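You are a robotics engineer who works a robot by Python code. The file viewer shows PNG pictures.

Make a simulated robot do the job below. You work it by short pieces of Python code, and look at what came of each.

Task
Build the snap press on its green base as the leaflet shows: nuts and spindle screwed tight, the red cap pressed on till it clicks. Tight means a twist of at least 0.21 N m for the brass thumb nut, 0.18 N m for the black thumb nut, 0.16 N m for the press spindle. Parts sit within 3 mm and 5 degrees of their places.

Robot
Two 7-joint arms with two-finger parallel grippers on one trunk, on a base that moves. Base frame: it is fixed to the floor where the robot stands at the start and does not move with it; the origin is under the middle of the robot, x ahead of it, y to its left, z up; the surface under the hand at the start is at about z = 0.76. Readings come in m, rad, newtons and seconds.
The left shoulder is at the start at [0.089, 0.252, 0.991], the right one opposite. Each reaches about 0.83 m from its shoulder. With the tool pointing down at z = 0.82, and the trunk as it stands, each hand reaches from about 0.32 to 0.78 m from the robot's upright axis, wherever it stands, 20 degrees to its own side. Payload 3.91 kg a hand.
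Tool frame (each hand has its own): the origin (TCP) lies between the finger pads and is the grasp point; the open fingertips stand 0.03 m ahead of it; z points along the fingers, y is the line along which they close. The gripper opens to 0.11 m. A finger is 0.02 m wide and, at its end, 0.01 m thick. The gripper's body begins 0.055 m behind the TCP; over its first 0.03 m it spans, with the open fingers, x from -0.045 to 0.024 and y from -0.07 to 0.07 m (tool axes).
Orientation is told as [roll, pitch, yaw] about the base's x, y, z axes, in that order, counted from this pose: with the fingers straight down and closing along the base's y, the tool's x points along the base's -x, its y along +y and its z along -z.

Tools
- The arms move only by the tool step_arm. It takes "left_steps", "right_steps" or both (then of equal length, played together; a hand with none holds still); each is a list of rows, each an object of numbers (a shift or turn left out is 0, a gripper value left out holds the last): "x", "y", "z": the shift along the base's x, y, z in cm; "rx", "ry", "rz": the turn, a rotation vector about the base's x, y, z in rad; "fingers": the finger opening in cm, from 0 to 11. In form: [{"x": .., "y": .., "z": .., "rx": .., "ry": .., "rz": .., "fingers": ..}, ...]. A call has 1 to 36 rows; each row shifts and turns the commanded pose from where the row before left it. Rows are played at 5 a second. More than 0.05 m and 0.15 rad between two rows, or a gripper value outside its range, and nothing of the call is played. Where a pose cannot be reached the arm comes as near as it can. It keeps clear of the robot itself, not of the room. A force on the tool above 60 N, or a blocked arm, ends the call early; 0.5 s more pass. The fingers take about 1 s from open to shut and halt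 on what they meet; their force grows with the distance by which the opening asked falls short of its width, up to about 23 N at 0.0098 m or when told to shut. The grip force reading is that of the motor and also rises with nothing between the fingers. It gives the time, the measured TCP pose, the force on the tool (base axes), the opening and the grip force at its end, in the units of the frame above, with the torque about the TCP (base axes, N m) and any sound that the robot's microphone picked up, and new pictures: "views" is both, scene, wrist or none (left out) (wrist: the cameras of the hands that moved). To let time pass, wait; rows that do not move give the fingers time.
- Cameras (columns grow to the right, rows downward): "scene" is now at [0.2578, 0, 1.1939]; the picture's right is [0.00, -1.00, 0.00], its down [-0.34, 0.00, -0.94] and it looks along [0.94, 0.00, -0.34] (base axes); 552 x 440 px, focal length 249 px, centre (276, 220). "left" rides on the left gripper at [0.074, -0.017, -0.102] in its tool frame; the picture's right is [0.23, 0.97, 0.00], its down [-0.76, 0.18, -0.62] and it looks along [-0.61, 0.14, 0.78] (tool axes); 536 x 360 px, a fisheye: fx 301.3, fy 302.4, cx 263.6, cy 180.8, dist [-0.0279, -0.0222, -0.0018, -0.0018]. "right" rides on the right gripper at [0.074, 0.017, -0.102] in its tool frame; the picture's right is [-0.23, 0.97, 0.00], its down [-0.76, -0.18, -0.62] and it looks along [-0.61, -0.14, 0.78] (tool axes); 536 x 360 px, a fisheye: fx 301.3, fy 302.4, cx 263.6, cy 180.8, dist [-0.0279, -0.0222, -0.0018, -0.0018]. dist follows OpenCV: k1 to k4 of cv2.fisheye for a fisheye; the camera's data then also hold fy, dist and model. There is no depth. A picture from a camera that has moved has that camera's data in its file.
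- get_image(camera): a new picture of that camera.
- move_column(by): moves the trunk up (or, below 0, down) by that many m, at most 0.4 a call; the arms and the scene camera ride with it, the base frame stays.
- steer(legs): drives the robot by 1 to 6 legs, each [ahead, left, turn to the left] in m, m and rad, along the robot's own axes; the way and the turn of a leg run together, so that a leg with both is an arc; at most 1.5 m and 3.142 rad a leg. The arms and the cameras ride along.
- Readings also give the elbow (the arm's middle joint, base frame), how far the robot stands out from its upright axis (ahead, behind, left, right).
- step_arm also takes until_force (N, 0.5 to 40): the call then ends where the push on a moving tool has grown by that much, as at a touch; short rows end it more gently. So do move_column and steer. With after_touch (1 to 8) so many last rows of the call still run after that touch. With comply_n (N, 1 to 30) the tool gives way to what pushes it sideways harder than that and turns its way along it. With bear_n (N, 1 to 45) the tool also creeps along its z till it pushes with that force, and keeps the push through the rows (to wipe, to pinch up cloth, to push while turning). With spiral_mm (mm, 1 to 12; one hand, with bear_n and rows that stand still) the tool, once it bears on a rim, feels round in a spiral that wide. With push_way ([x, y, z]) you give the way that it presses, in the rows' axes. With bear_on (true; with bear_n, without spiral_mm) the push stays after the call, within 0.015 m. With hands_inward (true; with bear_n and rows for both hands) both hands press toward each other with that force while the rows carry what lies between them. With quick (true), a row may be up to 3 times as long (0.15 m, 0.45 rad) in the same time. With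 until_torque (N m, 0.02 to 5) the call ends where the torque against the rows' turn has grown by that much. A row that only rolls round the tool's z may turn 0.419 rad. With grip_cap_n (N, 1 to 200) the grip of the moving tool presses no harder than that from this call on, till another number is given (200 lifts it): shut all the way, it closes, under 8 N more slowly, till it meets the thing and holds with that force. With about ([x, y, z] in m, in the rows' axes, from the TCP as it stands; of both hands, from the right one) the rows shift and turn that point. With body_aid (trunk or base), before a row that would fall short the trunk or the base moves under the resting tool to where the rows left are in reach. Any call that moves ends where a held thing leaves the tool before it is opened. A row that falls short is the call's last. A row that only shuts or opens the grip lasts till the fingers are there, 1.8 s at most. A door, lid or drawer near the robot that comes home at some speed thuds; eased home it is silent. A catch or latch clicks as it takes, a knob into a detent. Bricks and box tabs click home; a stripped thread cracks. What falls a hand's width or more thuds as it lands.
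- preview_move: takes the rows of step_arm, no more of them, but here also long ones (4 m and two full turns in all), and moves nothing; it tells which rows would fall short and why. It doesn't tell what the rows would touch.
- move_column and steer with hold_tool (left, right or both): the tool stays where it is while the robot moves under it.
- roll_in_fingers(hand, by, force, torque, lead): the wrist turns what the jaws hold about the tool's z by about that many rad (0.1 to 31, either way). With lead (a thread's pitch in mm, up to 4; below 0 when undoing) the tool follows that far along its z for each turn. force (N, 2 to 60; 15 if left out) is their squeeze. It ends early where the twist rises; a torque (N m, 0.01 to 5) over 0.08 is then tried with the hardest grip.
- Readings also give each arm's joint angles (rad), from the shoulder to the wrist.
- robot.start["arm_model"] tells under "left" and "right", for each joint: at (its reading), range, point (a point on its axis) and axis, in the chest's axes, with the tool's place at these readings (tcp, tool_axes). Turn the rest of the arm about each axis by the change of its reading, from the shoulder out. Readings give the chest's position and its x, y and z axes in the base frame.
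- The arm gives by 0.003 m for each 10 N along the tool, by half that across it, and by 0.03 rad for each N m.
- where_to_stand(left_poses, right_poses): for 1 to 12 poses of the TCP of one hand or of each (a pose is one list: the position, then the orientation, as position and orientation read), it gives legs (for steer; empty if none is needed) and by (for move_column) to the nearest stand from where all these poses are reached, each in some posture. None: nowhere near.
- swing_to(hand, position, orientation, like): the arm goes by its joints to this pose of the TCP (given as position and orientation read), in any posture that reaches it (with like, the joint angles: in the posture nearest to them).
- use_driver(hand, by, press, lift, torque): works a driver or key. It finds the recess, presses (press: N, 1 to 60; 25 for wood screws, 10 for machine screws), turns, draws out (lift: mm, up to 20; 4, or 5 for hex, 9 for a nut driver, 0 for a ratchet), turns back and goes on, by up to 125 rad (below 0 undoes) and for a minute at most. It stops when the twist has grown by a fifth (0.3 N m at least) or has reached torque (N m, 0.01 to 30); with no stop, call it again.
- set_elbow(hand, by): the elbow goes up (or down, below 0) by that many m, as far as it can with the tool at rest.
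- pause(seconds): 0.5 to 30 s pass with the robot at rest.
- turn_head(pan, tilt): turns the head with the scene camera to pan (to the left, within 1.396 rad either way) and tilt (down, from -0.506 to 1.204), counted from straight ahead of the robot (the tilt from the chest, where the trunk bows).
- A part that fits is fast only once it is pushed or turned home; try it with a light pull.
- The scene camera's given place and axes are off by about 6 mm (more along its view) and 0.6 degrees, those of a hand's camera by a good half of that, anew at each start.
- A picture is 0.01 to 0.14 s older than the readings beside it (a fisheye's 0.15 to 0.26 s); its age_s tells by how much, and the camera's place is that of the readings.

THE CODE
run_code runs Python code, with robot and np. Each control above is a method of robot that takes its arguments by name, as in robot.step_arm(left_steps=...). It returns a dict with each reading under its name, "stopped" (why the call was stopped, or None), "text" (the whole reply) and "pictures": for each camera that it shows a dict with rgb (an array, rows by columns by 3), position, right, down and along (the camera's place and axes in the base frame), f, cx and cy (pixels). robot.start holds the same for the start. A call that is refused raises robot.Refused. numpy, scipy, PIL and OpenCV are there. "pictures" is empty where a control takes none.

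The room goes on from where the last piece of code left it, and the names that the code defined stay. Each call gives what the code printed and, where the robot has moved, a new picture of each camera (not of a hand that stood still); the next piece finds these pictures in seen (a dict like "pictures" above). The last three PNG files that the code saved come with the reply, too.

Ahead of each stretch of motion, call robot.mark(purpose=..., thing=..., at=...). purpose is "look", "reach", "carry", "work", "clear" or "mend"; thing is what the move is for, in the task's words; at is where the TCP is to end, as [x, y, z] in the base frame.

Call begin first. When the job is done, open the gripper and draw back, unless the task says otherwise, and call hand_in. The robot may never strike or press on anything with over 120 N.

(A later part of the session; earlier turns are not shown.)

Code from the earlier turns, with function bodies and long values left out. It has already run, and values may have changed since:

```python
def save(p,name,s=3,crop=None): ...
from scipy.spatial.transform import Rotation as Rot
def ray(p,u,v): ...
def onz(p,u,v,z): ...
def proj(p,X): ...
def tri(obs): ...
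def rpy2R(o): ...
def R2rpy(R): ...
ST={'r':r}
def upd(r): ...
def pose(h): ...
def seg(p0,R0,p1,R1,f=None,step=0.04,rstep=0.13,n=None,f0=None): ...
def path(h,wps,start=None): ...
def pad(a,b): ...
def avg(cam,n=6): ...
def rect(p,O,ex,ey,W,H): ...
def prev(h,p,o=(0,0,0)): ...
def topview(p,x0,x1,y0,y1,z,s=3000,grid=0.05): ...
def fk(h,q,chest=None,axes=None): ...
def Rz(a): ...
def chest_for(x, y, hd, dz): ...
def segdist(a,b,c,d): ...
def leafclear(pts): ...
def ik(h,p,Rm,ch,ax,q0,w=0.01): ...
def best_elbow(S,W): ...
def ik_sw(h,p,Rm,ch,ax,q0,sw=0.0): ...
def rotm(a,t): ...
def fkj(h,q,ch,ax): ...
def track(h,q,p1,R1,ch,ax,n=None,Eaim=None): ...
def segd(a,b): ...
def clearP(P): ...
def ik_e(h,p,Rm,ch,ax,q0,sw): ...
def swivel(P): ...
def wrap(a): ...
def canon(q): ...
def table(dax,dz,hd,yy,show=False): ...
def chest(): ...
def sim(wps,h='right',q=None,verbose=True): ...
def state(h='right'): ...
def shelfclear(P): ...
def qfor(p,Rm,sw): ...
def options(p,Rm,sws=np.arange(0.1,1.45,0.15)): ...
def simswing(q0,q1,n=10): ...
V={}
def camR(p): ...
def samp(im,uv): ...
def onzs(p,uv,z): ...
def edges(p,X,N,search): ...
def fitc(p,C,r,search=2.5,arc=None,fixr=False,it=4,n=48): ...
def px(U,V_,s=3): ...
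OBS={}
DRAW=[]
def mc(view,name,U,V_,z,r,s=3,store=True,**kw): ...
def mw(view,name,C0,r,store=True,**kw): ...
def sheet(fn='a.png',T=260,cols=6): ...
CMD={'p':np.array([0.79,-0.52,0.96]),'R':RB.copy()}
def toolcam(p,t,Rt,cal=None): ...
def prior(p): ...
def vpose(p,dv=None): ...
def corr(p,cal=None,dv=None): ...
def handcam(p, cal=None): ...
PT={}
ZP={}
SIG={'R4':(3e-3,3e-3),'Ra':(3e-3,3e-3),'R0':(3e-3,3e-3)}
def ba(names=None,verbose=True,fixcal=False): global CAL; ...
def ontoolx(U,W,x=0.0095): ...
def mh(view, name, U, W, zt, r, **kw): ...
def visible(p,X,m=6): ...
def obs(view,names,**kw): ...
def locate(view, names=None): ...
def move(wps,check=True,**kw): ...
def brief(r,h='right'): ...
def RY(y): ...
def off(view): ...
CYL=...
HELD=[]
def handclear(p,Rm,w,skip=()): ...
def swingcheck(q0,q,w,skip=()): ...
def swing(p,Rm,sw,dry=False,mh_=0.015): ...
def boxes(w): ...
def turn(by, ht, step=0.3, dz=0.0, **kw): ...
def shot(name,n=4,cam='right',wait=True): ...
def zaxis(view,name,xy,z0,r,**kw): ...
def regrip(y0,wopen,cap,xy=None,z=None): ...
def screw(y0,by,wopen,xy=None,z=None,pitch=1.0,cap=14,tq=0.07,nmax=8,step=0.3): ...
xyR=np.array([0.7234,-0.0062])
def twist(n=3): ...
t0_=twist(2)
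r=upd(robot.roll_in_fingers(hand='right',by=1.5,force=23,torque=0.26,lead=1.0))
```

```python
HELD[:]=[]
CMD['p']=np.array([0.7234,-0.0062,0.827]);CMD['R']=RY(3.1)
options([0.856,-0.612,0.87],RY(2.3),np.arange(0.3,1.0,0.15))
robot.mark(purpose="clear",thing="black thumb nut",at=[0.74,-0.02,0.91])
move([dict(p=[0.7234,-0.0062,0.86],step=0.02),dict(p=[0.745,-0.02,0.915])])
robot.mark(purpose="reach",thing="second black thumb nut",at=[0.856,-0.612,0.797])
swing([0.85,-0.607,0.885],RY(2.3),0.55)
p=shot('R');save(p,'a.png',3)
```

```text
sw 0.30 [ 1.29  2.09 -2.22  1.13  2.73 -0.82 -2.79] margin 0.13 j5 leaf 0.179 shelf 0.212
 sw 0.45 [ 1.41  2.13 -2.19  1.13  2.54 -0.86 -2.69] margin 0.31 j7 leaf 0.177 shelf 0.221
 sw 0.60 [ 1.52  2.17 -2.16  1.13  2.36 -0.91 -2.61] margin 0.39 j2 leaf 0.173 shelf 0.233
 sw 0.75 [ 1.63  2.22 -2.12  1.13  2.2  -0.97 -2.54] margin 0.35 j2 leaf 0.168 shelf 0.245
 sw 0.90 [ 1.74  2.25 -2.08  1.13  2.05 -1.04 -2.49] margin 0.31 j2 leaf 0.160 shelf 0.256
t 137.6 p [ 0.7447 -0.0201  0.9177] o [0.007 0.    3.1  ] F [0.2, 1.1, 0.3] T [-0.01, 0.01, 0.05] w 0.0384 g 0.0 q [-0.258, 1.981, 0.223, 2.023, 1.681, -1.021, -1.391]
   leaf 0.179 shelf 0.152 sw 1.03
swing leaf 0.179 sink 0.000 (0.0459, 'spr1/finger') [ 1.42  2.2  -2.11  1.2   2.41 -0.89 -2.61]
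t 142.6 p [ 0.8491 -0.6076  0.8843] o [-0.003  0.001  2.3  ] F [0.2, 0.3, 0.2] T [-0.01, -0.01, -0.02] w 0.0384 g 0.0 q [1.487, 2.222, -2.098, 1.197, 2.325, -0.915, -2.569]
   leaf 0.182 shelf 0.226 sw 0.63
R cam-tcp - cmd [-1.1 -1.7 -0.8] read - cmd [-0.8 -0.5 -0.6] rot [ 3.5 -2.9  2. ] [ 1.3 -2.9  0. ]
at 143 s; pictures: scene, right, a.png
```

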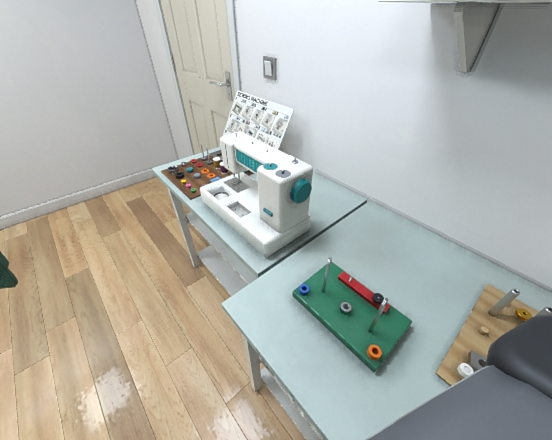

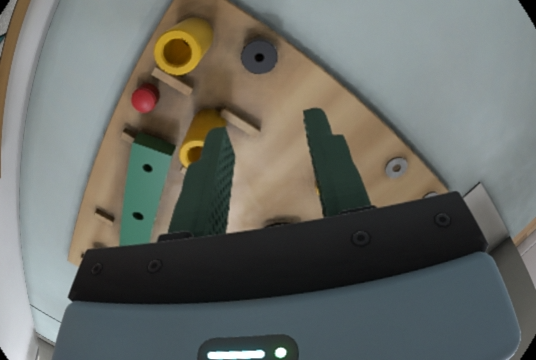

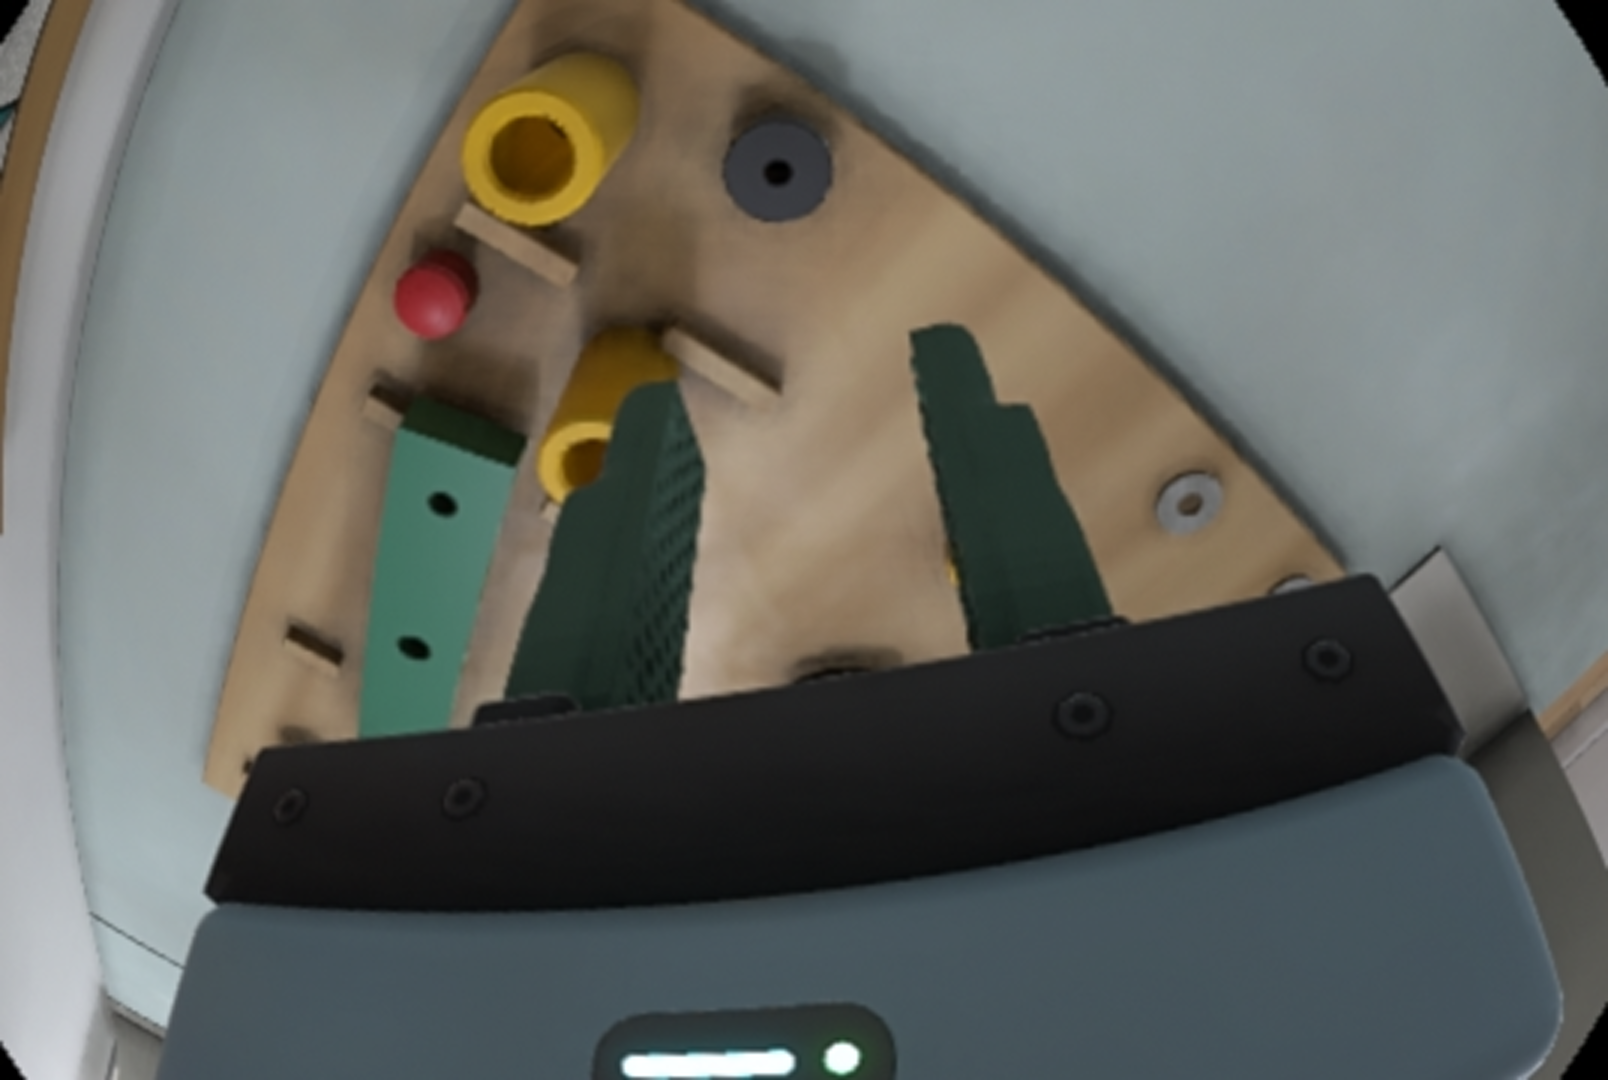

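```python
def prior(p):
    t=0.6*p['cmd']+0.2*p['tcp']+0.2*p['rtcp'] if p.get('free',True) else (p['tcp']+p['rtcp'])/2
    return t,Rot.from_matrix(np.array([p['Rt'],p['rRt']])).mean().as_matrix()
for k in('O','P','P2','Q','Q2','Q3','Q4','H'):V[k]['free']=False
for k in('B','D','E','G','H','I','K','L','N','O'):SIG[k]=(1.8e-3,0.9e-3)
for k in('P2','Q','Q2','Q3'):SIG[k]=(1.8e-3,1.0e-3)
OBS['orange'].pop('Q',None)
mc('R','nut2',778,171,0.7805,0.0031);obs('R',['spr2','g1'],search=3);mc('R','g2',414,647,0.783,0.006);mc('R','washer1',1190,503,0.7665,0.012);mc('R','cap',433,302,0.785,0.009)
ZP['nut2']=(0.7805,0.0005);ZP['washer1']=(0.7665,0.001)
sheet('b.png');ba(verbose=False);print(PT['nut2'],PT['washer1'],PT['spr2'],off('R'),PT['studL'],PT['studR'])
```

```text
R   nut2     [ 0.8645 -0.6227  0.7805] r 0.0032 e 0.04
R   spr2     [ 0.9144 -0.6113  0.8123] r 0.0093 e 0.13
R   g1       [ 0.9074 -0.4942  0.7858] r 0.0043 e 0.06
R   g2       [ 0.9021 -0.4242  0.783 ] r 0.0058 e 0.13
R   washer1  [ 0.6968 -0.5952  0.7665] r 0.0118 e 0.08
R   cap      [ 0.93   -0.5541  0.785 ] r 0.0097 e 0.12
cal [-3.54  2.26 -4.01  1.87 -1.62 -2.06] sd [1.57 1.27 1.14 0.35 0.27 0.46] a 0.0096 cost 85.3 n 149
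[ 0.865  -0.6234  0.7805] [ 0.6974 -0.5959  0.7665] [ 0.9146 -0.6126  0.8138] [ 0.     -0.001  -0.0004] [0.7342 0.0727 0.8096] [ 0.7235 -0.0064  0.8096]
at 143 s; pictures: b.png
```

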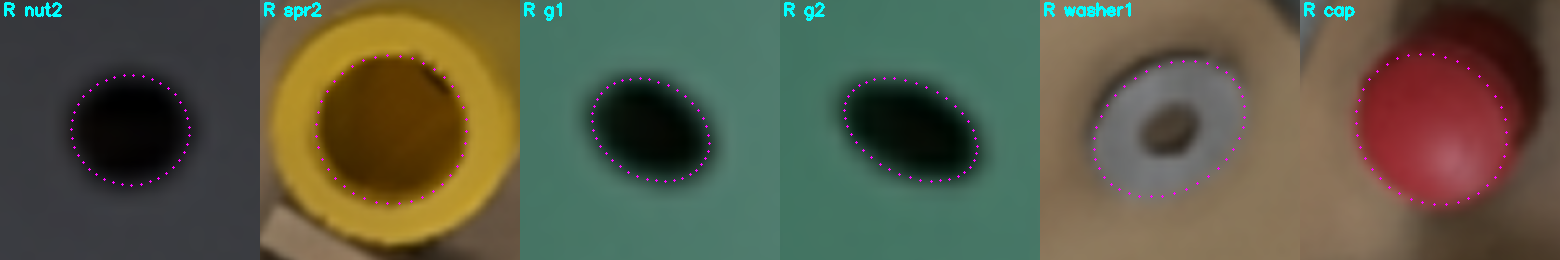

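```python
c=PT['nut2']-0.5*off('R')
hc=handclear(np.array([c[0],c[1],0.7975]),RY(2.3),0.0384);print(hc);assert hc[0]>0.008
def pick(c,zg,zfast=None,f=0,**kw):
    zfast=zg+0.022 if zfast is None else zfast
    if CMD['p'][2]>zfast+0.005: move([dict(p=[c[0],c[1],zfast],step=0.025)])
    r=move([dict(p=[c[0],c[1],zg],step=0.005)],until_force=4)
    assert not r['stopped']
    return move([dict(f=f)],**kw)
pick(c,0.7975)
p=shot('S');save(p,'a.png',3)
hn=mh('S','nut',802,441,0.0168,0.0032,search=4);sheet('b.png')
```

```text
(0.0053, 'spr2/finger')
Traceback (most recent call last):
  File "code62", line 3, in <module>
    hc=handclear(np.array([c[0],c[1],0.7975]),RY(2.3),0.0384);print(hc);assert hc[0]>0.008
                                                                               ^^^^^^^^^^^
AssertionError
at 143 s; pictures: none, as the robot has not moved
```

```python
def pick(c,zg,zfast=None,f=0,**kw):
    zfast=zg+0.022 if zfast is None else zfast
    if CMD['p'][2]>zfast+0.005: move([dict(p=[c[0],c[1],zfast],step=0.025)])
    r=move([dict(p=[c[0],c[1],zg],step=0.005)],until_force=4)
    assert not r['stopped']
    return move([dict(f=f)],**kw)
CYL['spr2']=(0.9146,-0.6126,0.014,0.814)
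hc=handclear(np.array([c[0],c[1],0.7975]),RY(2.62),0.034);print(hc);assert hc[0]>0.008
move([dict(p=[c[0],c[1],0.855],R=RY(2.62),f=3.4),dict(p=[c[0],c[1],0.82],step=0.02)])
pick(c,0.7975)
p=shot('S');save(p,'a.png',3)
hn=mh('S','nut',802,441,0.0168,0.0032,search=4);sheet('b.png')
```

```text
(0.013, 'spr2/finger')
t 144.6 p [ 0.8662 -0.6225  0.8213] o [-0.003  0.005  2.619] F [-0.3, -0.2, 1.1] T [0.05, 0.0, 0.02] w 0.0345 g 0.0 q [1.96, 2.18, -2.257, 0.937, 2.037, -1.03, -2.89]
   leaf 0.129 shelf 0.291 sw 0.92
t 145.9 p [ 0.8646 -0.6224  0.7974] o [-0.003  0.005  2.619] F [0.8, -0.9, 0.7] T [0.0, -0.01, 0.03] w 0.0345 g 0.0 q [2.128, 2.206, -2.264, 0.887, 1.883, -1.073, -2.878]
   leaf 0.103 shelf 0.319 sw 1.08
t 146.5 p [ 0.8644 -0.6226  0.7976] o [-0.001  0.005  2.619] F [-0.8, -0.2, 0.4] T [0.02, 0.03, -0.01] w 0.0248 g 23.2 q [2.126, 2.208, -2.264, 0.888, 1.883, -1.072, -2.878]
   leaf 0.103 shelf 0.319 sw 1.07
S cam-tcp - cmd [ 0.2 -0.2 -0.6] read - cmd [-0.5  0.4  0.1] rot [-2.2 -5.1 -0.2] [-1.6 -4.8 -1. ]
S nut tool [-0.0005 -0.0001  0.0168] r 0.0032 e 0.04
at 147 s; pictures: scene, right, a.png, b.png
```

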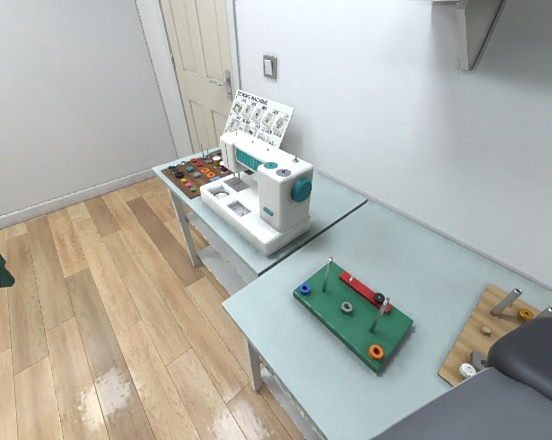

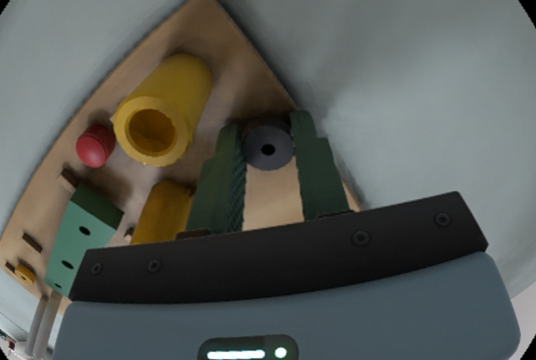

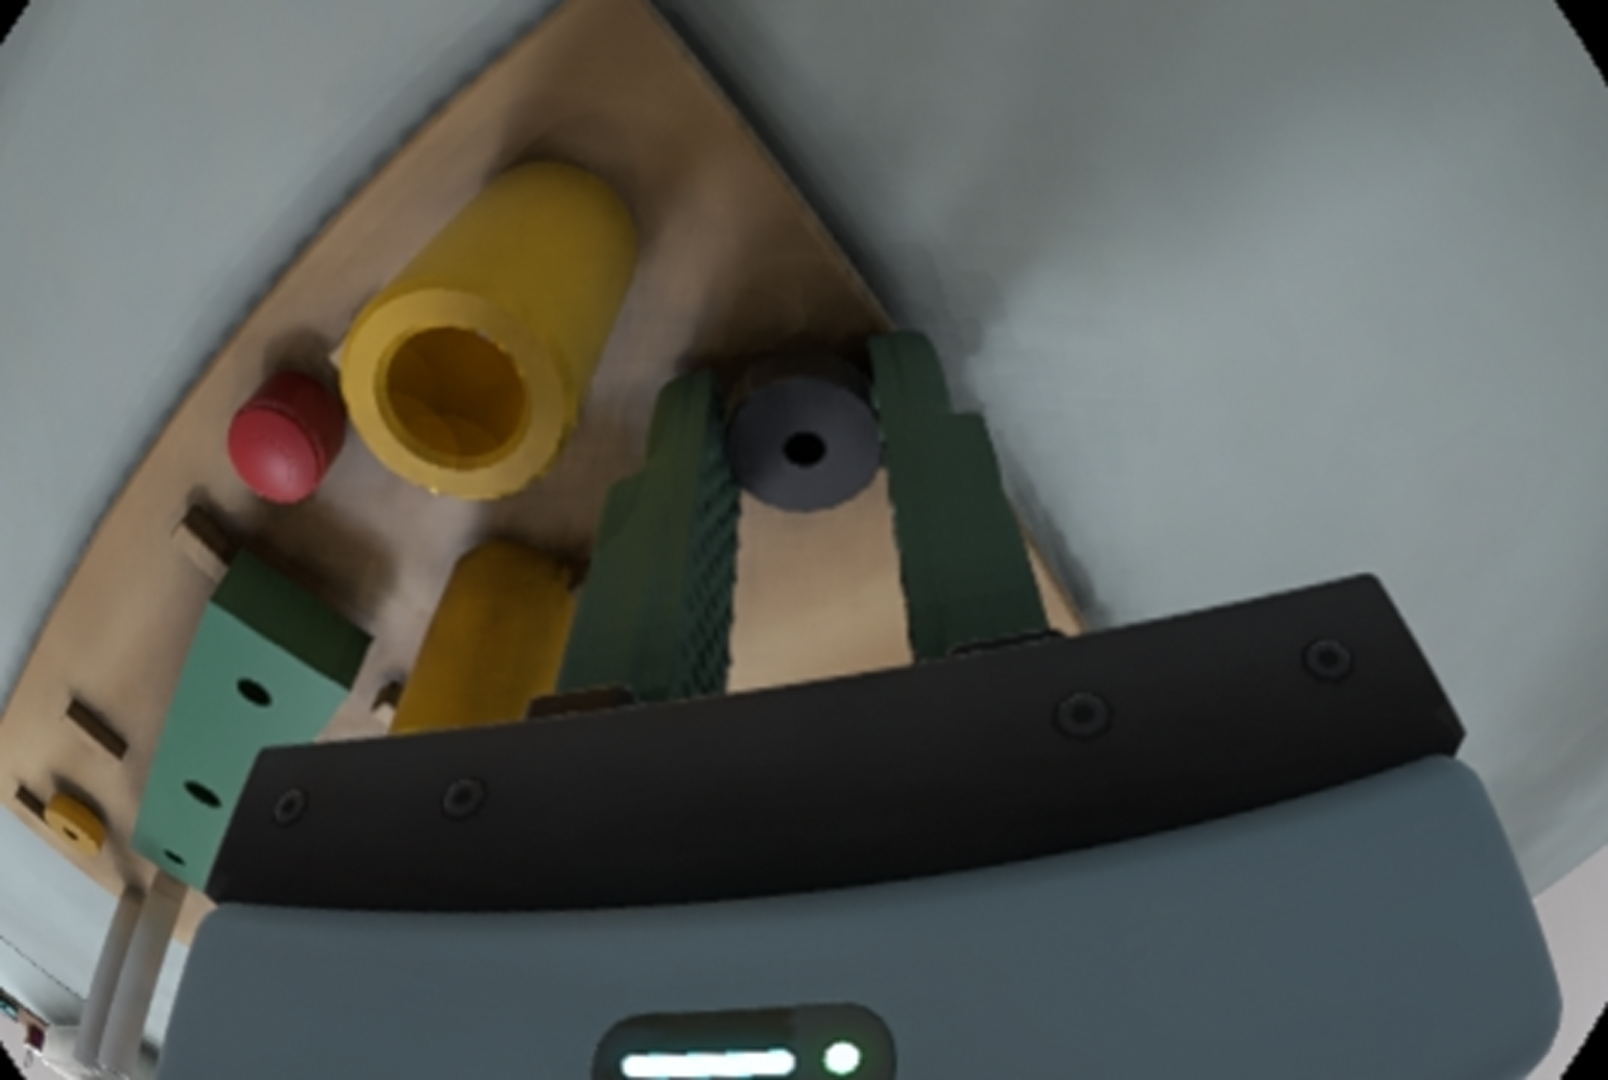

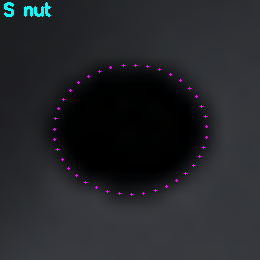

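```python
mc('S','cap',280,455,0.785,0.0097,store=False);obs('S',['spr2','g1'],search=3);mc('S','g2',202,793,0.783,0.006);mc('S','g3',174,857,0.78,0.0045,search=1.5);DRAW.clear()
HELD[:]=[('nut',(-0.013,-0.013,0.017),(0.013,0.013,0.034))]
print([(round(float(y),1),handclear(np.array([0.7342,0.0727,0.827]),RY(y),0.034)[0]) for y in np.arange(0.1,4.9,0.3)])
options([0.736,0.07,0.87],RY(3.8),np.arange(0.6,1.3,0.15))
robot.mark(purpose="carry",thing="second black thumb nut",at=[0.7342,0.0727,0.833])
move([dict(p=[CMD['p'][0],CMD['p'][1],0.85],step=0.02),dict(p=[0.85,-0.61,0.915],R=RY(2.35))])
swing([0.740,0.066,0.885],RY(3.8),0.85)
p=shot('T');save(p,'a.png',3)
```

```text
S   cap      [ 0.9305 -0.5568  0.785 ] r 0.0096 e 0.09
S   spr2     [ 0.9143 -0.6124  0.8138] r 0.0087 e 0.04
S   g1       [ 0.9068 -0.4954  0.7879] r 0.0042 e 0.13
S   g2       [ 0.9016 -0.4219  0.783 ] r 0.0056 e 0.30
S   g3       [ 0.8964 -0.3518  0.78  ] r 0.0043 e 0.21
[(0.1, -0.0013), (0.4, 0.0158), (0.7, 0.0147), (1.0, 0.0189), (1.3, 0.0161), (1.6, 0.0177), (1.9, 0.0201), (2.2, 0.0258), (2.5, 0.0296), (2.8, 0.0284), (3.1, 0.0263), (3.4, 0.0194), (3.7, 0.0149), (4.0, 0.0178), (4.3, 0.0183), (4.6, 0.0142), (4.9, 0.0197)]
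 sw 0.60 [-0.56  2.44  0.24  1.78  2.04 -0.66 -2.17] margin 0.12 j2 leaf 0.188 shelf 0.179
 sw 0.75 [-0.6   2.34  0.37  1.78  1.9  -0.77 -2.1 ] margin 0.23 j2 leaf 0.181 shelf 0.173
 sw 0.90 [-0.68  2.24  0.52  1.78  1.78 -0.89 -2.05] margin 0.33 j2 leaf 0.172 shelf 0.177
 sw 1.05 [-0.79  2.14  0.71  1.78  1.68 -1.01 -2.03] margin 0.36 j1 leaf 0.161 shelf 0.189
 sw 1.20 [-0.95  2.07  0.95  1.78  1.59 -1.13 -2.02] margin 0.20 j1 leaf 0.149 shelf 0.210
t 148.7 p [ 0.8506 -0.6097  0.9155] o [ 0.001 -0.003  2.346] F [0.7, -0.7, -0.2] T [0.03, 0.04, -0.01] w 0.025 g 22.9 q [1.745, 2.349, -1.892, 1.21, 1.916, -1.19, -2.475]
   leaf 0.164 shelf 0.238 sw 1.07
swing leaf 0.164 sink 0.000 (0.0328, 'postL/body') [-0.59  2.26  0.43  1.8   1.85 -0.87 -2.09]
t 154.4 p [0.7399 0.0653 0.8848] o [-0.003  0.    -2.486] F [0.4, 0.1, 0.4] T [0.03, 0.01, -0.02] w 0.025 g 22.4 q [-0.639, 2.257, 0.452, 1.778, 1.834, -0.859, -2.091]
   leaf 0.183 shelf 0.169 sw 0.85
T cam-tcp - cmd [ 0.3 -1.3 -1.1] read - cmd [ 0.2 -0.6 -0.1] rot [ 4.1  2.4 -0.9] [ 2.4  1.8 -2.8]
at 155 s; pictures: scene, right, a.png
```

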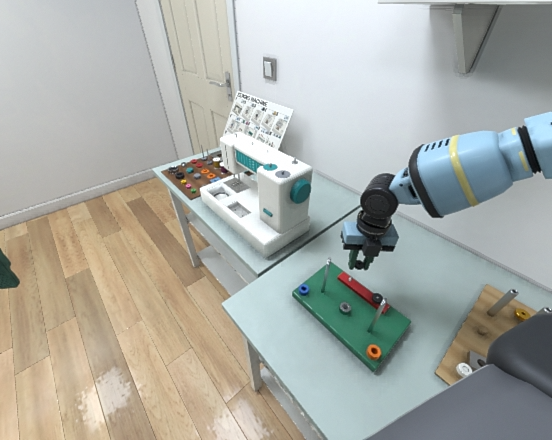

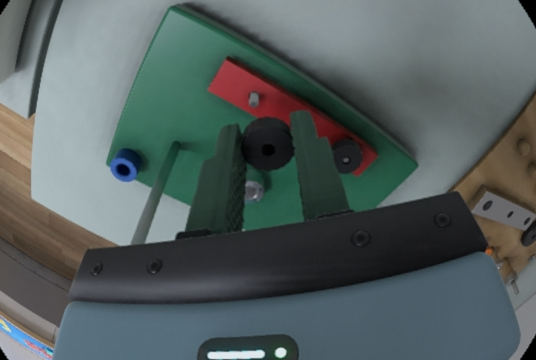

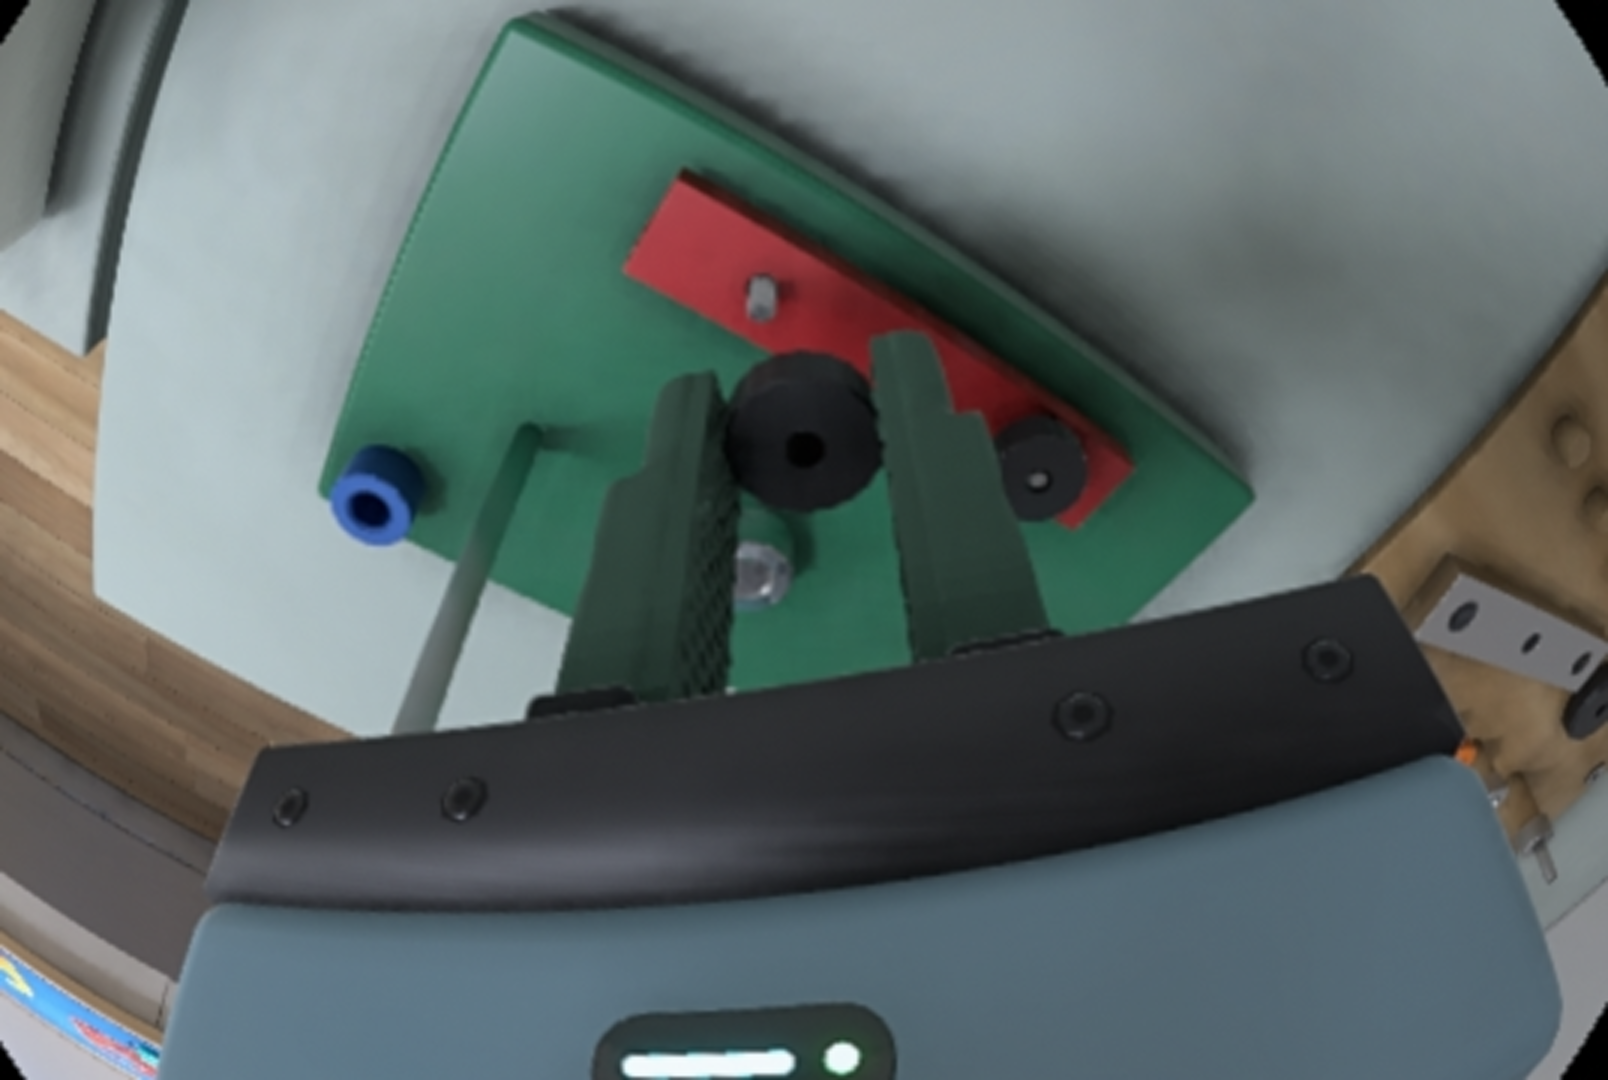

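```python
obs('T',['blue'],search=2);mw('T','studL',PT['studL'],0.002,search=1.2,store=False);mw('T','studR',PT['studR'],0.002,search=1.2)
t,Rt=locate('T');hn=mh('T','nut',804,449,0.0168,0.0032,search=1.5)
c=PT['studL']-RY(3.8)@hn-off('T')
move([dict(p=[c[0],c[1],0.865],step=0.012),dict(p=[c[0],c[1],0.849],step=0.01)])
p=shot('U');obs('U',['blue'],search=2);mw('U','studR',PT['studR'],0.002,search=1.2);sheet('b.png');t,Rt=locate('U')
e=t+Rt@(hn+[0,0,0.0165])-PT['studL'];print((e*1000).round(2))
```

```text
T   blue     [0.6318 0.1506 0.7992] r 0.0065 e 0.10
T   studL    [0.7334 0.0725 0.8096] r 0.0020 e 0.08
T   studR    [ 0.7225 -0.007   0.8096] r 0.0020 e 0.06
T true [0.7405 0.0657 0.8843] true-cmd [ 0.51 -0.29 -0.66] rot [ 3.7  2.1 -1.1] res [ 0.1  0.3 -0.  -0.4]
T nut tool [-0.0005 -0.0001  0.0168] r 0.0033 e 0.07
t 156.0 p [0.7341 0.074  0.8485] o [-0.003  0.    -2.486] F [-0.2, 0.5, 0.3] T [-0.01, -0.01, -0.02] w 0.025 g 23.0 q [-0.696, 2.295, 0.461, 1.756, 1.813, -0.798, -2.054]
   leaf 0.173 shelf 0.182 sw 0.82
U cam-tcp - cmd [ 1.6 -0.6  0.1] read - cmd [-0.   0.7 -0.3] rot [ 2.4  2.2 -0.3] [ 2.4  1.8 -2.8]
U   blue     [0.6326 0.1509 0.7992] r 0.0063 e 0.09
U   studR    [ 0.723  -0.0063  0.8096] r 0.0021 e 0.07
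U true [0.7346 0.073  0.849 ] true-cmd [ 0.47 -0.22 -0.05] rot [ 2.9  2.4 -0.5] res [ 0.   0.4  0.  -0.3]
[-0.12  0.17  6.02]
at 157 s; pictures: scene, right, b.png
```

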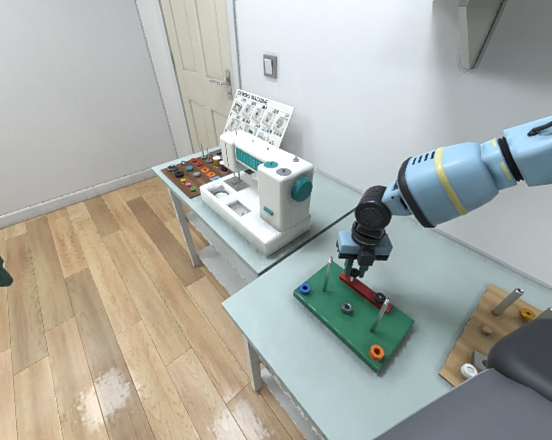

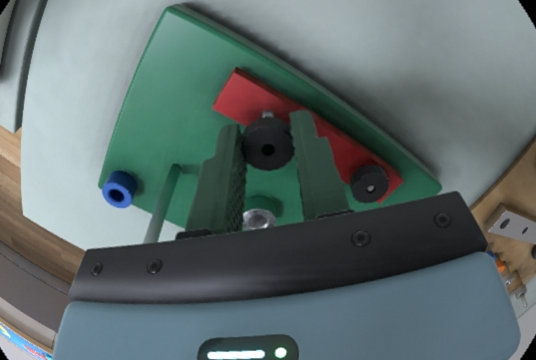

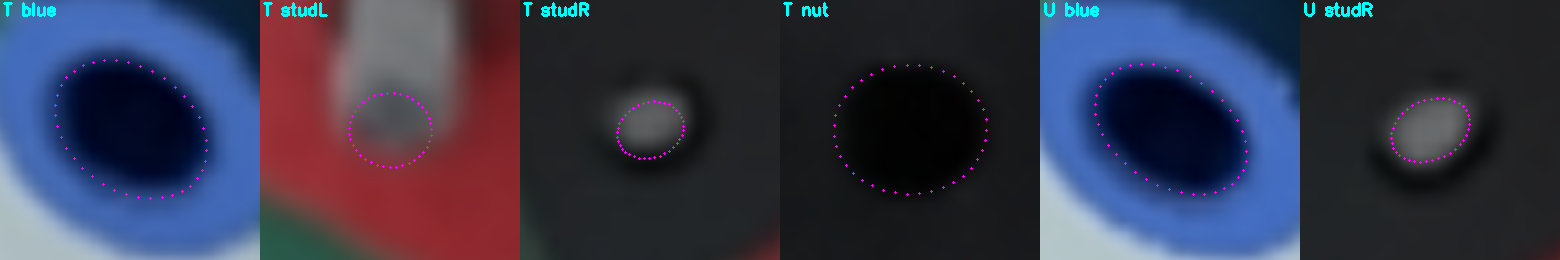

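```python
p0=CMD['p']-[e[0],e[1],0]
r=move([dict(p=p0+[0,0,-0.003]),dict(p=[p0[0],p0[1],0.826],step=0.004)],until_force=3)
assert r['stopped'] and r['right_position'][2]<0.836
robot.mark(purpose="work",thing="second black thumb nut",at=[0.7342,0.0727,0.828])
xyL=(CMD['p']+CMD['R']@hn)[:2]
r=turn(3.1,hn,bear_n=4,until_torque=0.15)
z=CMD['p'][2]=0.830
done=screw(3.8,3.1,3.4,xy=xyL,nmax=3)
print(done,CMD['p'])
```

```text
t 158.4 p [0.7337 0.073  0.8324] o [-0.003  0.001 -2.486] F [-0.1, -0.8, -0.1] T [-0.01, 0.0, 0.04] w 0.025 g 22.8 q [-0.745, 2.307, 0.464, 1.733, 1.799, -0.764, -2.047] stopped in row 7 (right hand): the force on the tool changed by as much as was asked; the commanded pose now lies on the row's line, as far along as the tool got
   leaf 0.170 shelf 0.189 sw 0.80
t 161.1 p [0.7341 0.0713 0.8306] o [-0.003 -0.001  0.697] F [3.0, -1.1, 6.9] T [-0.01, -0.09, -0.01] w 0.025 g 22.7 q [-0.644, 2.567, 0.148, 1.731, 2.183, -0.506, 0.862]
t 164.8 p [0.7337 0.0719 0.8299] o [ 0.005  0.    -2.482] F [0.2, -0.1, -0.1] T [0.01, -0.01, -0.03] w 0.0249 g 13.1 q [-0.799, 2.248, 0.572, 1.735, 1.721, -0.843, -2.023]
t 167.5 p [0.7363 0.0737 0.8286] o [-0.003  0.001  0.697] F [1.9, 2.6, 0.6] T [0.0, -0.04, 0.05] w 0.0247 g 12.3 q [-0.747, 2.342, 0.428, 1.723, 1.827, -0.731, 1.049]
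t 170.8 p [0.7341 0.073  0.8301] o [ 0.001 -0.004 -2.48 ] F [1.6, -2.5, -0.2] T [-0.07, -0.12, -0.01] w 0.0247 g 13.9 q [-0.85, 2.224, 0.634, 1.724, 1.693, -0.874, -2.023]
t 173.5 p [0.735  0.0731 0.8297] o [ 0.004 -0.002  0.697] F [5.0, 2.1, 0.6] T [-0.01, -0.01, 0.02] w 0.0247 g 13.7 q [-0.744, 2.34, 0.424, 1.726, 1.826, -0.724, 1.049]
t 177.2 p [0.7341 0.071  0.8304] o [ 0.002 -0.002 -2.484] F [0.7, -1.1, -0.2] T [0.0, -0.01, 0.0] w 0.0247 g 13.1 q [-0.846, 2.227, 0.628, 1.724, 1.693, -0.873, -2.021]
t 179.9 p [0.7352 0.0735 0.8297] o [ 0.001 -0.002  0.69 ] F [2.7, 1.5, -0.3] T [0.05, -0.03, 0.0] w 0.0247 g 13.0 q [-0.742, 2.347, 0.417, 1.724, 1.836, -0.723, 1.051]
False [0.7338 0.0728 0.8285]
at 180 s; pictures: scene, right
```

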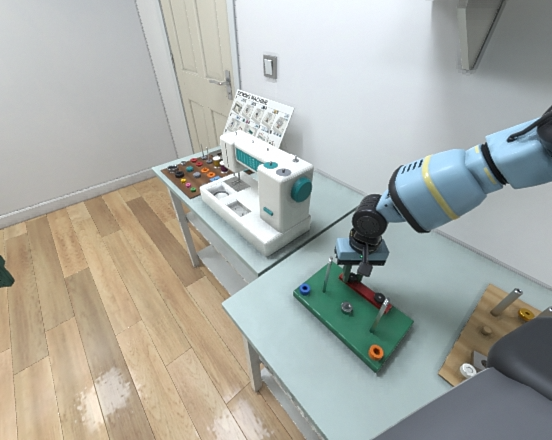

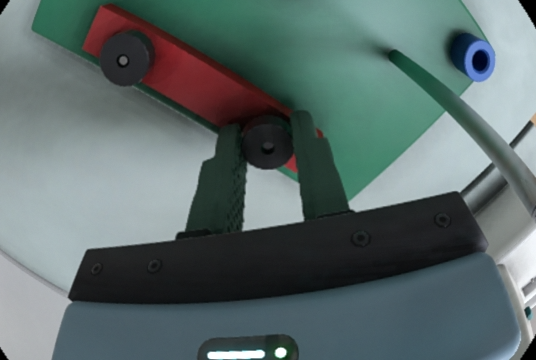

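```python
xyL=xyL+[0.0004,0.0003]
done=screw(3.8,3.1,3.4,xy=xyL,nmax=5,pitch=0.7)
print(done,CMD['p'])
if done:
    CMD['p'][2]=0.8272
    regrip(3.0,3.4,200,xyL,0.8272)
    r=upd(robot.roll_in_fingers(hand='right',by=2.0,force=23,torque=0.26,lead=1.0));brief(r)
    CMD['R']=RY(r['right_orientation'][2])
    p=shot('W');save(p,'a.png',3)
```

```text
t 183.2 p [0.7336 0.0729 0.8313] o [ 0.     0.004 -2.491] F [0.1, -0.4, 0.8] T [-0.04, -0.04, 0.02] w 0.0247 g 12.7 q [-0.845, 2.225, 0.627, 1.728, 1.686, -0.869, -2.009]
t 185.8 p [0.7345 0.073  0.8297] o [0.    0.    0.696] F [0.4, -1.0, 0.0] T [-0.01, -0.01, -0.01] w 0.0247 g 13.1 q [-0.745, 2.344, 0.424, 1.723, 1.834, -0.728, 1.042]
t 188.9 p [0.734  0.0726 0.83  ] o [ 0.003 -0.001 -2.483] F [2.3, -2.1, 0.0] T [0.08, 0.02, 0.06] w 0.0252 g 13.0 q [-0.848, 2.227, 0.63, 1.724, 1.691, -0.874, -2.019]
t 191.7 p [0.7344 0.0729 0.8294] o [0.002 0.001 0.692] F [2.2, 1.7, -0.2] T [0.0, 0.01, 0.02] w 0.0251 g 13.4 q [-0.75, 2.33, 0.44, 1.724, 1.819, -0.74, 1.052]
t 194.9 p [0.7342 0.0726 0.8297] o [-0.003 -0.004 -2.487] F [-0.7, 0.7, -0.1] T [0.0, 0.04, 0.0] w 0.0253 g 14.2 q [-0.852, 2.218, 0.639, 1.723, 1.691, -0.876, -2.023]
t 197.6 p [0.7343 0.0728 0.8292] o [-0.002  0.001  0.696] F [0.3, -0.6, -1.0] T [0.0, -0.05, 0.0] w 0.0246 g 13.1 q [-0.749, 2.335, 0.436, 1.723, 1.824, -0.738, 1.047]
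t 200.8 p [0.735  0.0736 0.8298] o [ 0.005  0.    -2.49 ] F [0.2, -1.0, 0.3] T [0.01, 0.03, -0.01] w 0.0253 g 13.2 q [-0.848, 2.225, 0.632, 1.724, 1.688, -0.876, -2.011]
t 203.9 p [0.7351 0.0731 0.8291] o [0.004 0.001 0.689] F [-0.1, -0.7, -0.3] T [0.02, -0.04, -0.05] w 0.0252 g 12.8 q [-0.749, 2.325, 0.445, 1.726, 1.815, -0.742, 1.054]
t 207.1 p [0.7348 0.0722 0.832 ] o [ 0.002 -0.004 -2.488] F [2.1, -1.2, 0.5] T [0.05, 0.0, 0.02] w 0.0251 g 13.5 q [-0.845, 2.222, 0.637, 1.724, 1.693, -0.885, -2.019]
t 208.1 p [0.7341 0.0731 0.8323] o [ 0.005 -0.004 -2.803] F [-0.8, -1.6, 0.6] T [0.01, 0.06, -0.01] w 0.0246 g 11.9 q [-0.834, 2.232, 0.618, 1.724, 1.707, -0.873, -1.709] stopped in row 3 (right hand): the torque grew by the amount asked; the commanded pose is now the measured one
True [0.7342 0.0731 0.8323]
t 211.0 p [0.7345 0.0737 0.8305] o [ 0.006 -0.002 -1.474] F [0.4, 0.2, 0.4] T [0.0, 0.0, 0.01] w 0.0333 g 0.2 q [-0.953, 2.143, 0.829, 1.735, 1.59, -0.997, -3.009] right hand out of reach, approached as far as the arm can: row 5 (row 5: joint 7 at its end (1 is at the shoulder); short by 0.0 m and 0.227 rad)
t 221.7 p [0.735  0.0736 0.8305] o [ 0.005  0.002 -1.93 ] F [0.7, 0.5, 0.8] T [0.0, 0.01, -0.02] w 0.0394 g 0.1 q [-0.934, 2.152, 0.799, 1.735, 1.599, -0.979, -2.553] fingers rolled: 0.367 strokes: 2 stopped: the twist at the wrist rose to the torque asked for
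W cam-tcp - cmd [1.6 0.2 2.6] read - cmd [0.8 0.5 3.3] rot [ 1.  -6.2  1.3] [ 0.1 -5.4 -0. ]
at 222 s; pictures: scene, right, a.png
```

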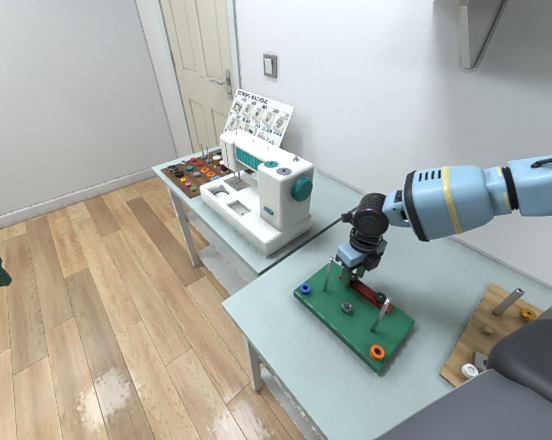

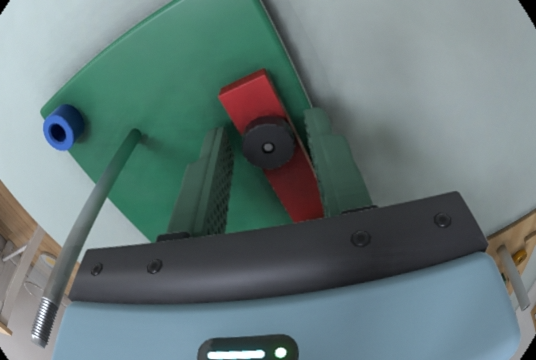

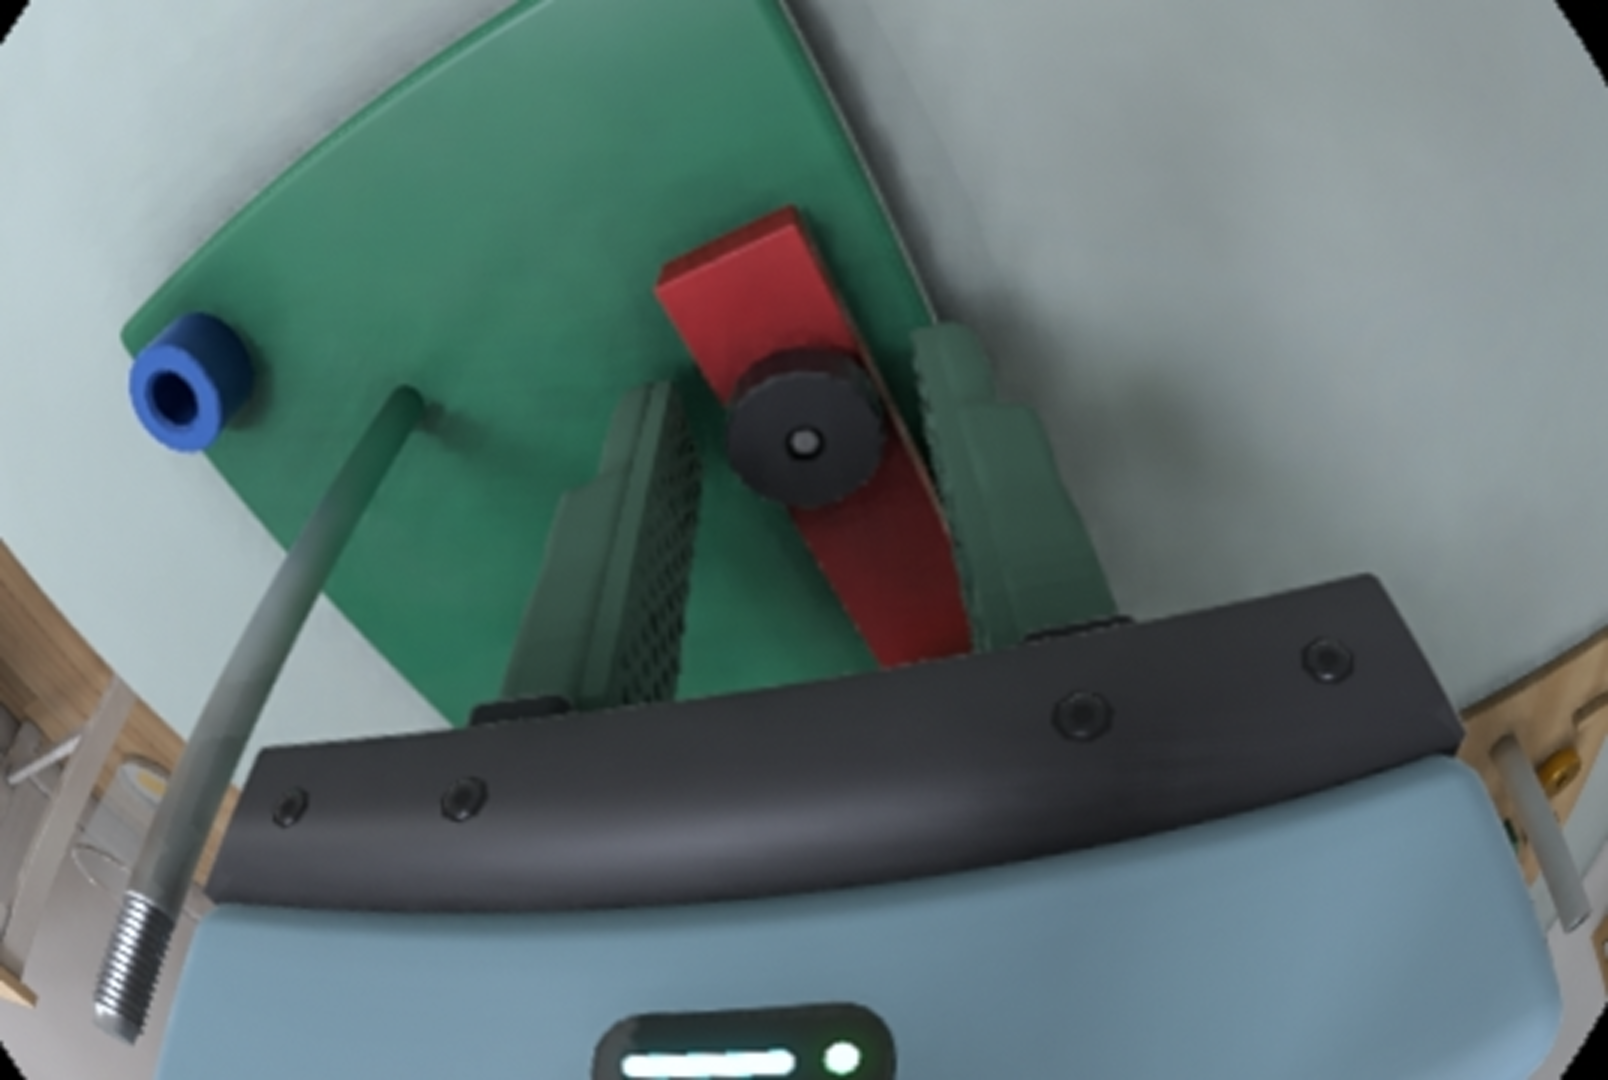

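```python
def yawnow(ref=1.78):
    y=R2rpy(CMD['R'])[2];g=ref-ST['r']['right_joint angles'][6];return g+wrap(y-g)
def regrip(y0,wopen,cap,xy=None,z=None,close=True):
    y=yawnow();rows=[]
    assert -2.75<ST['r']['right_joint angles'][6]-(y0-y)<2.75
    if ST['r']['right_width']<wopen/100-0.003: rows.append({'fingers':wopen})
    p1=CMD['p'].copy()
    if xy is not None:p1[:2]=xy[:2]
    if z is not None:p1[2]=z
    d=100*(p1-CMD['p'])
    if np.abs(d).max()>1e-3:
        s=float(np.clip(y0-y,-0.14,0.14));rows.append({'x':float(d[0]),'y':float(d[1]),'z':float(d[2]),'rz':s});y+=s
    n=int(np.ceil(abs(y0-y)/0.41))
    rows+=[{'rz':float((y0-y)/n)} for i in range(n)]+([{'fingers':0}] if close else [])
    if not rows:return
    r=upd(robot.step_arm(right_steps=rows,grip_cap_n=cap));CMD['p']=p1;CMD['R']=RY(y0);brief(r);return r
def boxes(w):
    hw=max(0.057,w/2+0.016)
    B=[('body',(-0.024,-hw,-0.095),(0.024,hw,-0.055)),('motor',(-0.046,-0.02,-0.10),(-0.024,0.02,-0.055)),('wrist',(-0.038,-0.038,-0.24),(0.038,0.038,-0.093)),('cam',(0.072,-0.01,-0.14),(0.108,0.048,-0.085)),('cam',(0.035,-0.01,-0.14),(0.072,0.045,-0.098))]
    for s in(-1,1):
        B.append(('finger',(-0.01,min(s*w/2,s*(w/2+0.011)),0.003),(0.01,max(s*w/2,s*(w/2+0.011)),0.03)));B.append(('finger',(-0.011,min(s*w/2,s*(w/2+0.015)),-0.055),(0.011,max(s*w/2,s*(w/2+0.015)),0.003)))
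    return B+HELD
HELD[:]=[]
CMD['p']=np.array([0.7342,0.0731,0.830]);CMD['R']=RY(-1.93)
for n in('anvil','orange','blue'):
    print(n,[(round(float(y),1),handclear(np.r_[PT[n][:2],0.830],RY(y),0.034)[0]) for y in np.arange(-1,5,0.3)])
options([0.715,-0.215,0.88],RY(1.9),np.arange(0.3,1.2,0.2))
```

```text
anvil [(-1.0, 0.0115), (-0.7, 0.0089), (-0.4, 0.0059), (-0.1, 0.0082), (0.2, 0.0043), (0.5, 0.0133), (0.8, 0.0155), (1.1, 0.0101), (1.4, -0.0012), (1.7, 0.0013), (2.0, 0.0097), (2.3, 0.0121), (2.6, 0.0034), (2.9, 0.0078), (3.2, 0.0069), (3.5, 0.0058), (3.8, 0.0132), (4.1, 0.0154), (4.4, -0.0009), (4.7, -0.0025)]
orange [(-1.0, -0.004), (-0.7, -0.004), (-0.4, 0.0001), (-0.1, 0.0065), (0.2, -0.003), (0.5, 0.0004), (0.8, -0.0006), (1.1, 0.0011), (1.4, 0.0065), (1.7, -0.004), (2.0, -0.004), (2.3, -0.004), (2.6, -0.004), (2.9, 0.0064), (3.2, 0.0068), (3.5, 0.0098), (3.8, 0.0107), (4.1, 0.0082), (4.4, 0.0065), (4.7, 0.0003)]
blue [(-1.0, -0.0011), (-0.7, -0.0009), (-0.4, -0.0032), (-0.1, 0.0065), (0.2, -0.0026), (0.5, -0.004), (0.8, -0.004), (1.1, -0.004), (1.4, 0.0025), (1.7, 0.0065), (2.0, 0.0083), (2.3, 0.01), (2.6, 0.0085), (2.9, 0.0065), (3.2, 0.0032), (3.5, -0.004), (3.8, -0.004), (4.1, -0.004), (4.4, -0.0034), (4.7, 0.0065)]
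 sw 0.30 [ 0.19  2.32 -0.89  2.36  1.46 -0.29 -0.22] margin 0.15 j4 leaf 0.136 shelf 0.165
 sw 0.50 [ 0.41  2.21 -0.97  2.36  1.46 -0.47 -0.28] margin 0.15 j4 leaf 0.136 shelf 0.161
 sw 0.70 [ 0.69  2.12 -1.11  2.36  1.43 -0.66 -0.32] margin 0.15 j4 leaf 0.136 shelf 0.167
 sw 0.90 [ 1.03  2.05 -1.32  2.36  1.4  -0.85 -0.36] margin 0.15 j4 leaf 0.136 shelf 0.187
 sw 1.10 [ 1.42  2.03 -1.58  2.36  1.37 -1.04 -0.41] margin 0.15 j4 leaf 0.136 shelf 0.219
at 222 s; pictures: none, as the robot has not moved
```

```python
robot.mark(purpose="clear",thing="second black thumb nut",at=[0.745,0.06,0.90])
move([dict(p=[0.7342,0.0731,0.86],step=0.02),dict(p=[0.75,0.06,0.905],R=RY(4.0))])
robot.mark(purpose="reach",thing="white die",at=[0.698,-0.201,0.82])
swing([0.712,-0.235,0.885],RY(1.43),0.6)
p=shot('X');save(p,'a.png',3)
```

```text
t 223.7 p [0.7515 0.0622 0.9052] o [ 0.011  0.001 -2.283] F [-0.2, 1.2, -0.4] T [0.0, 0.01, 0.03] w 0.0394 g 0.1 q [-0.714, 2.073, 0.745, 1.796, 1.691, -1.122, -2.281]
   leaf 0.164 shelf 0.182 sw 1.13
swing leaf 0.136 sink 0.000 (0.0565, 'postL/body') [ 0.65  2.18 -1.16  2.37  1.44 -0.57  0.11]
t 227.7 p [ 0.7117 -0.2351  0.885 ] o [ 0.003 -0.004  1.431] F [0.8, 0.3, 0.7] T [-0.01, 0.02, 0.0] w 0.0394 g 0.1 q [0.623, 2.197, -1.148, 2.379, 1.45, -0.545, 0.103]
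   leaf 0.137 shelf 0.171 sw 0.57
X cam-tcp - cmd [ 1.5 -0.1 -1.2] read - cmd [-0.1  0.2  0.2] rot [0.4 1.9 4.2] [4.4 2.4 3. ]
at 228 s; pictures: scene, right, a.png
```

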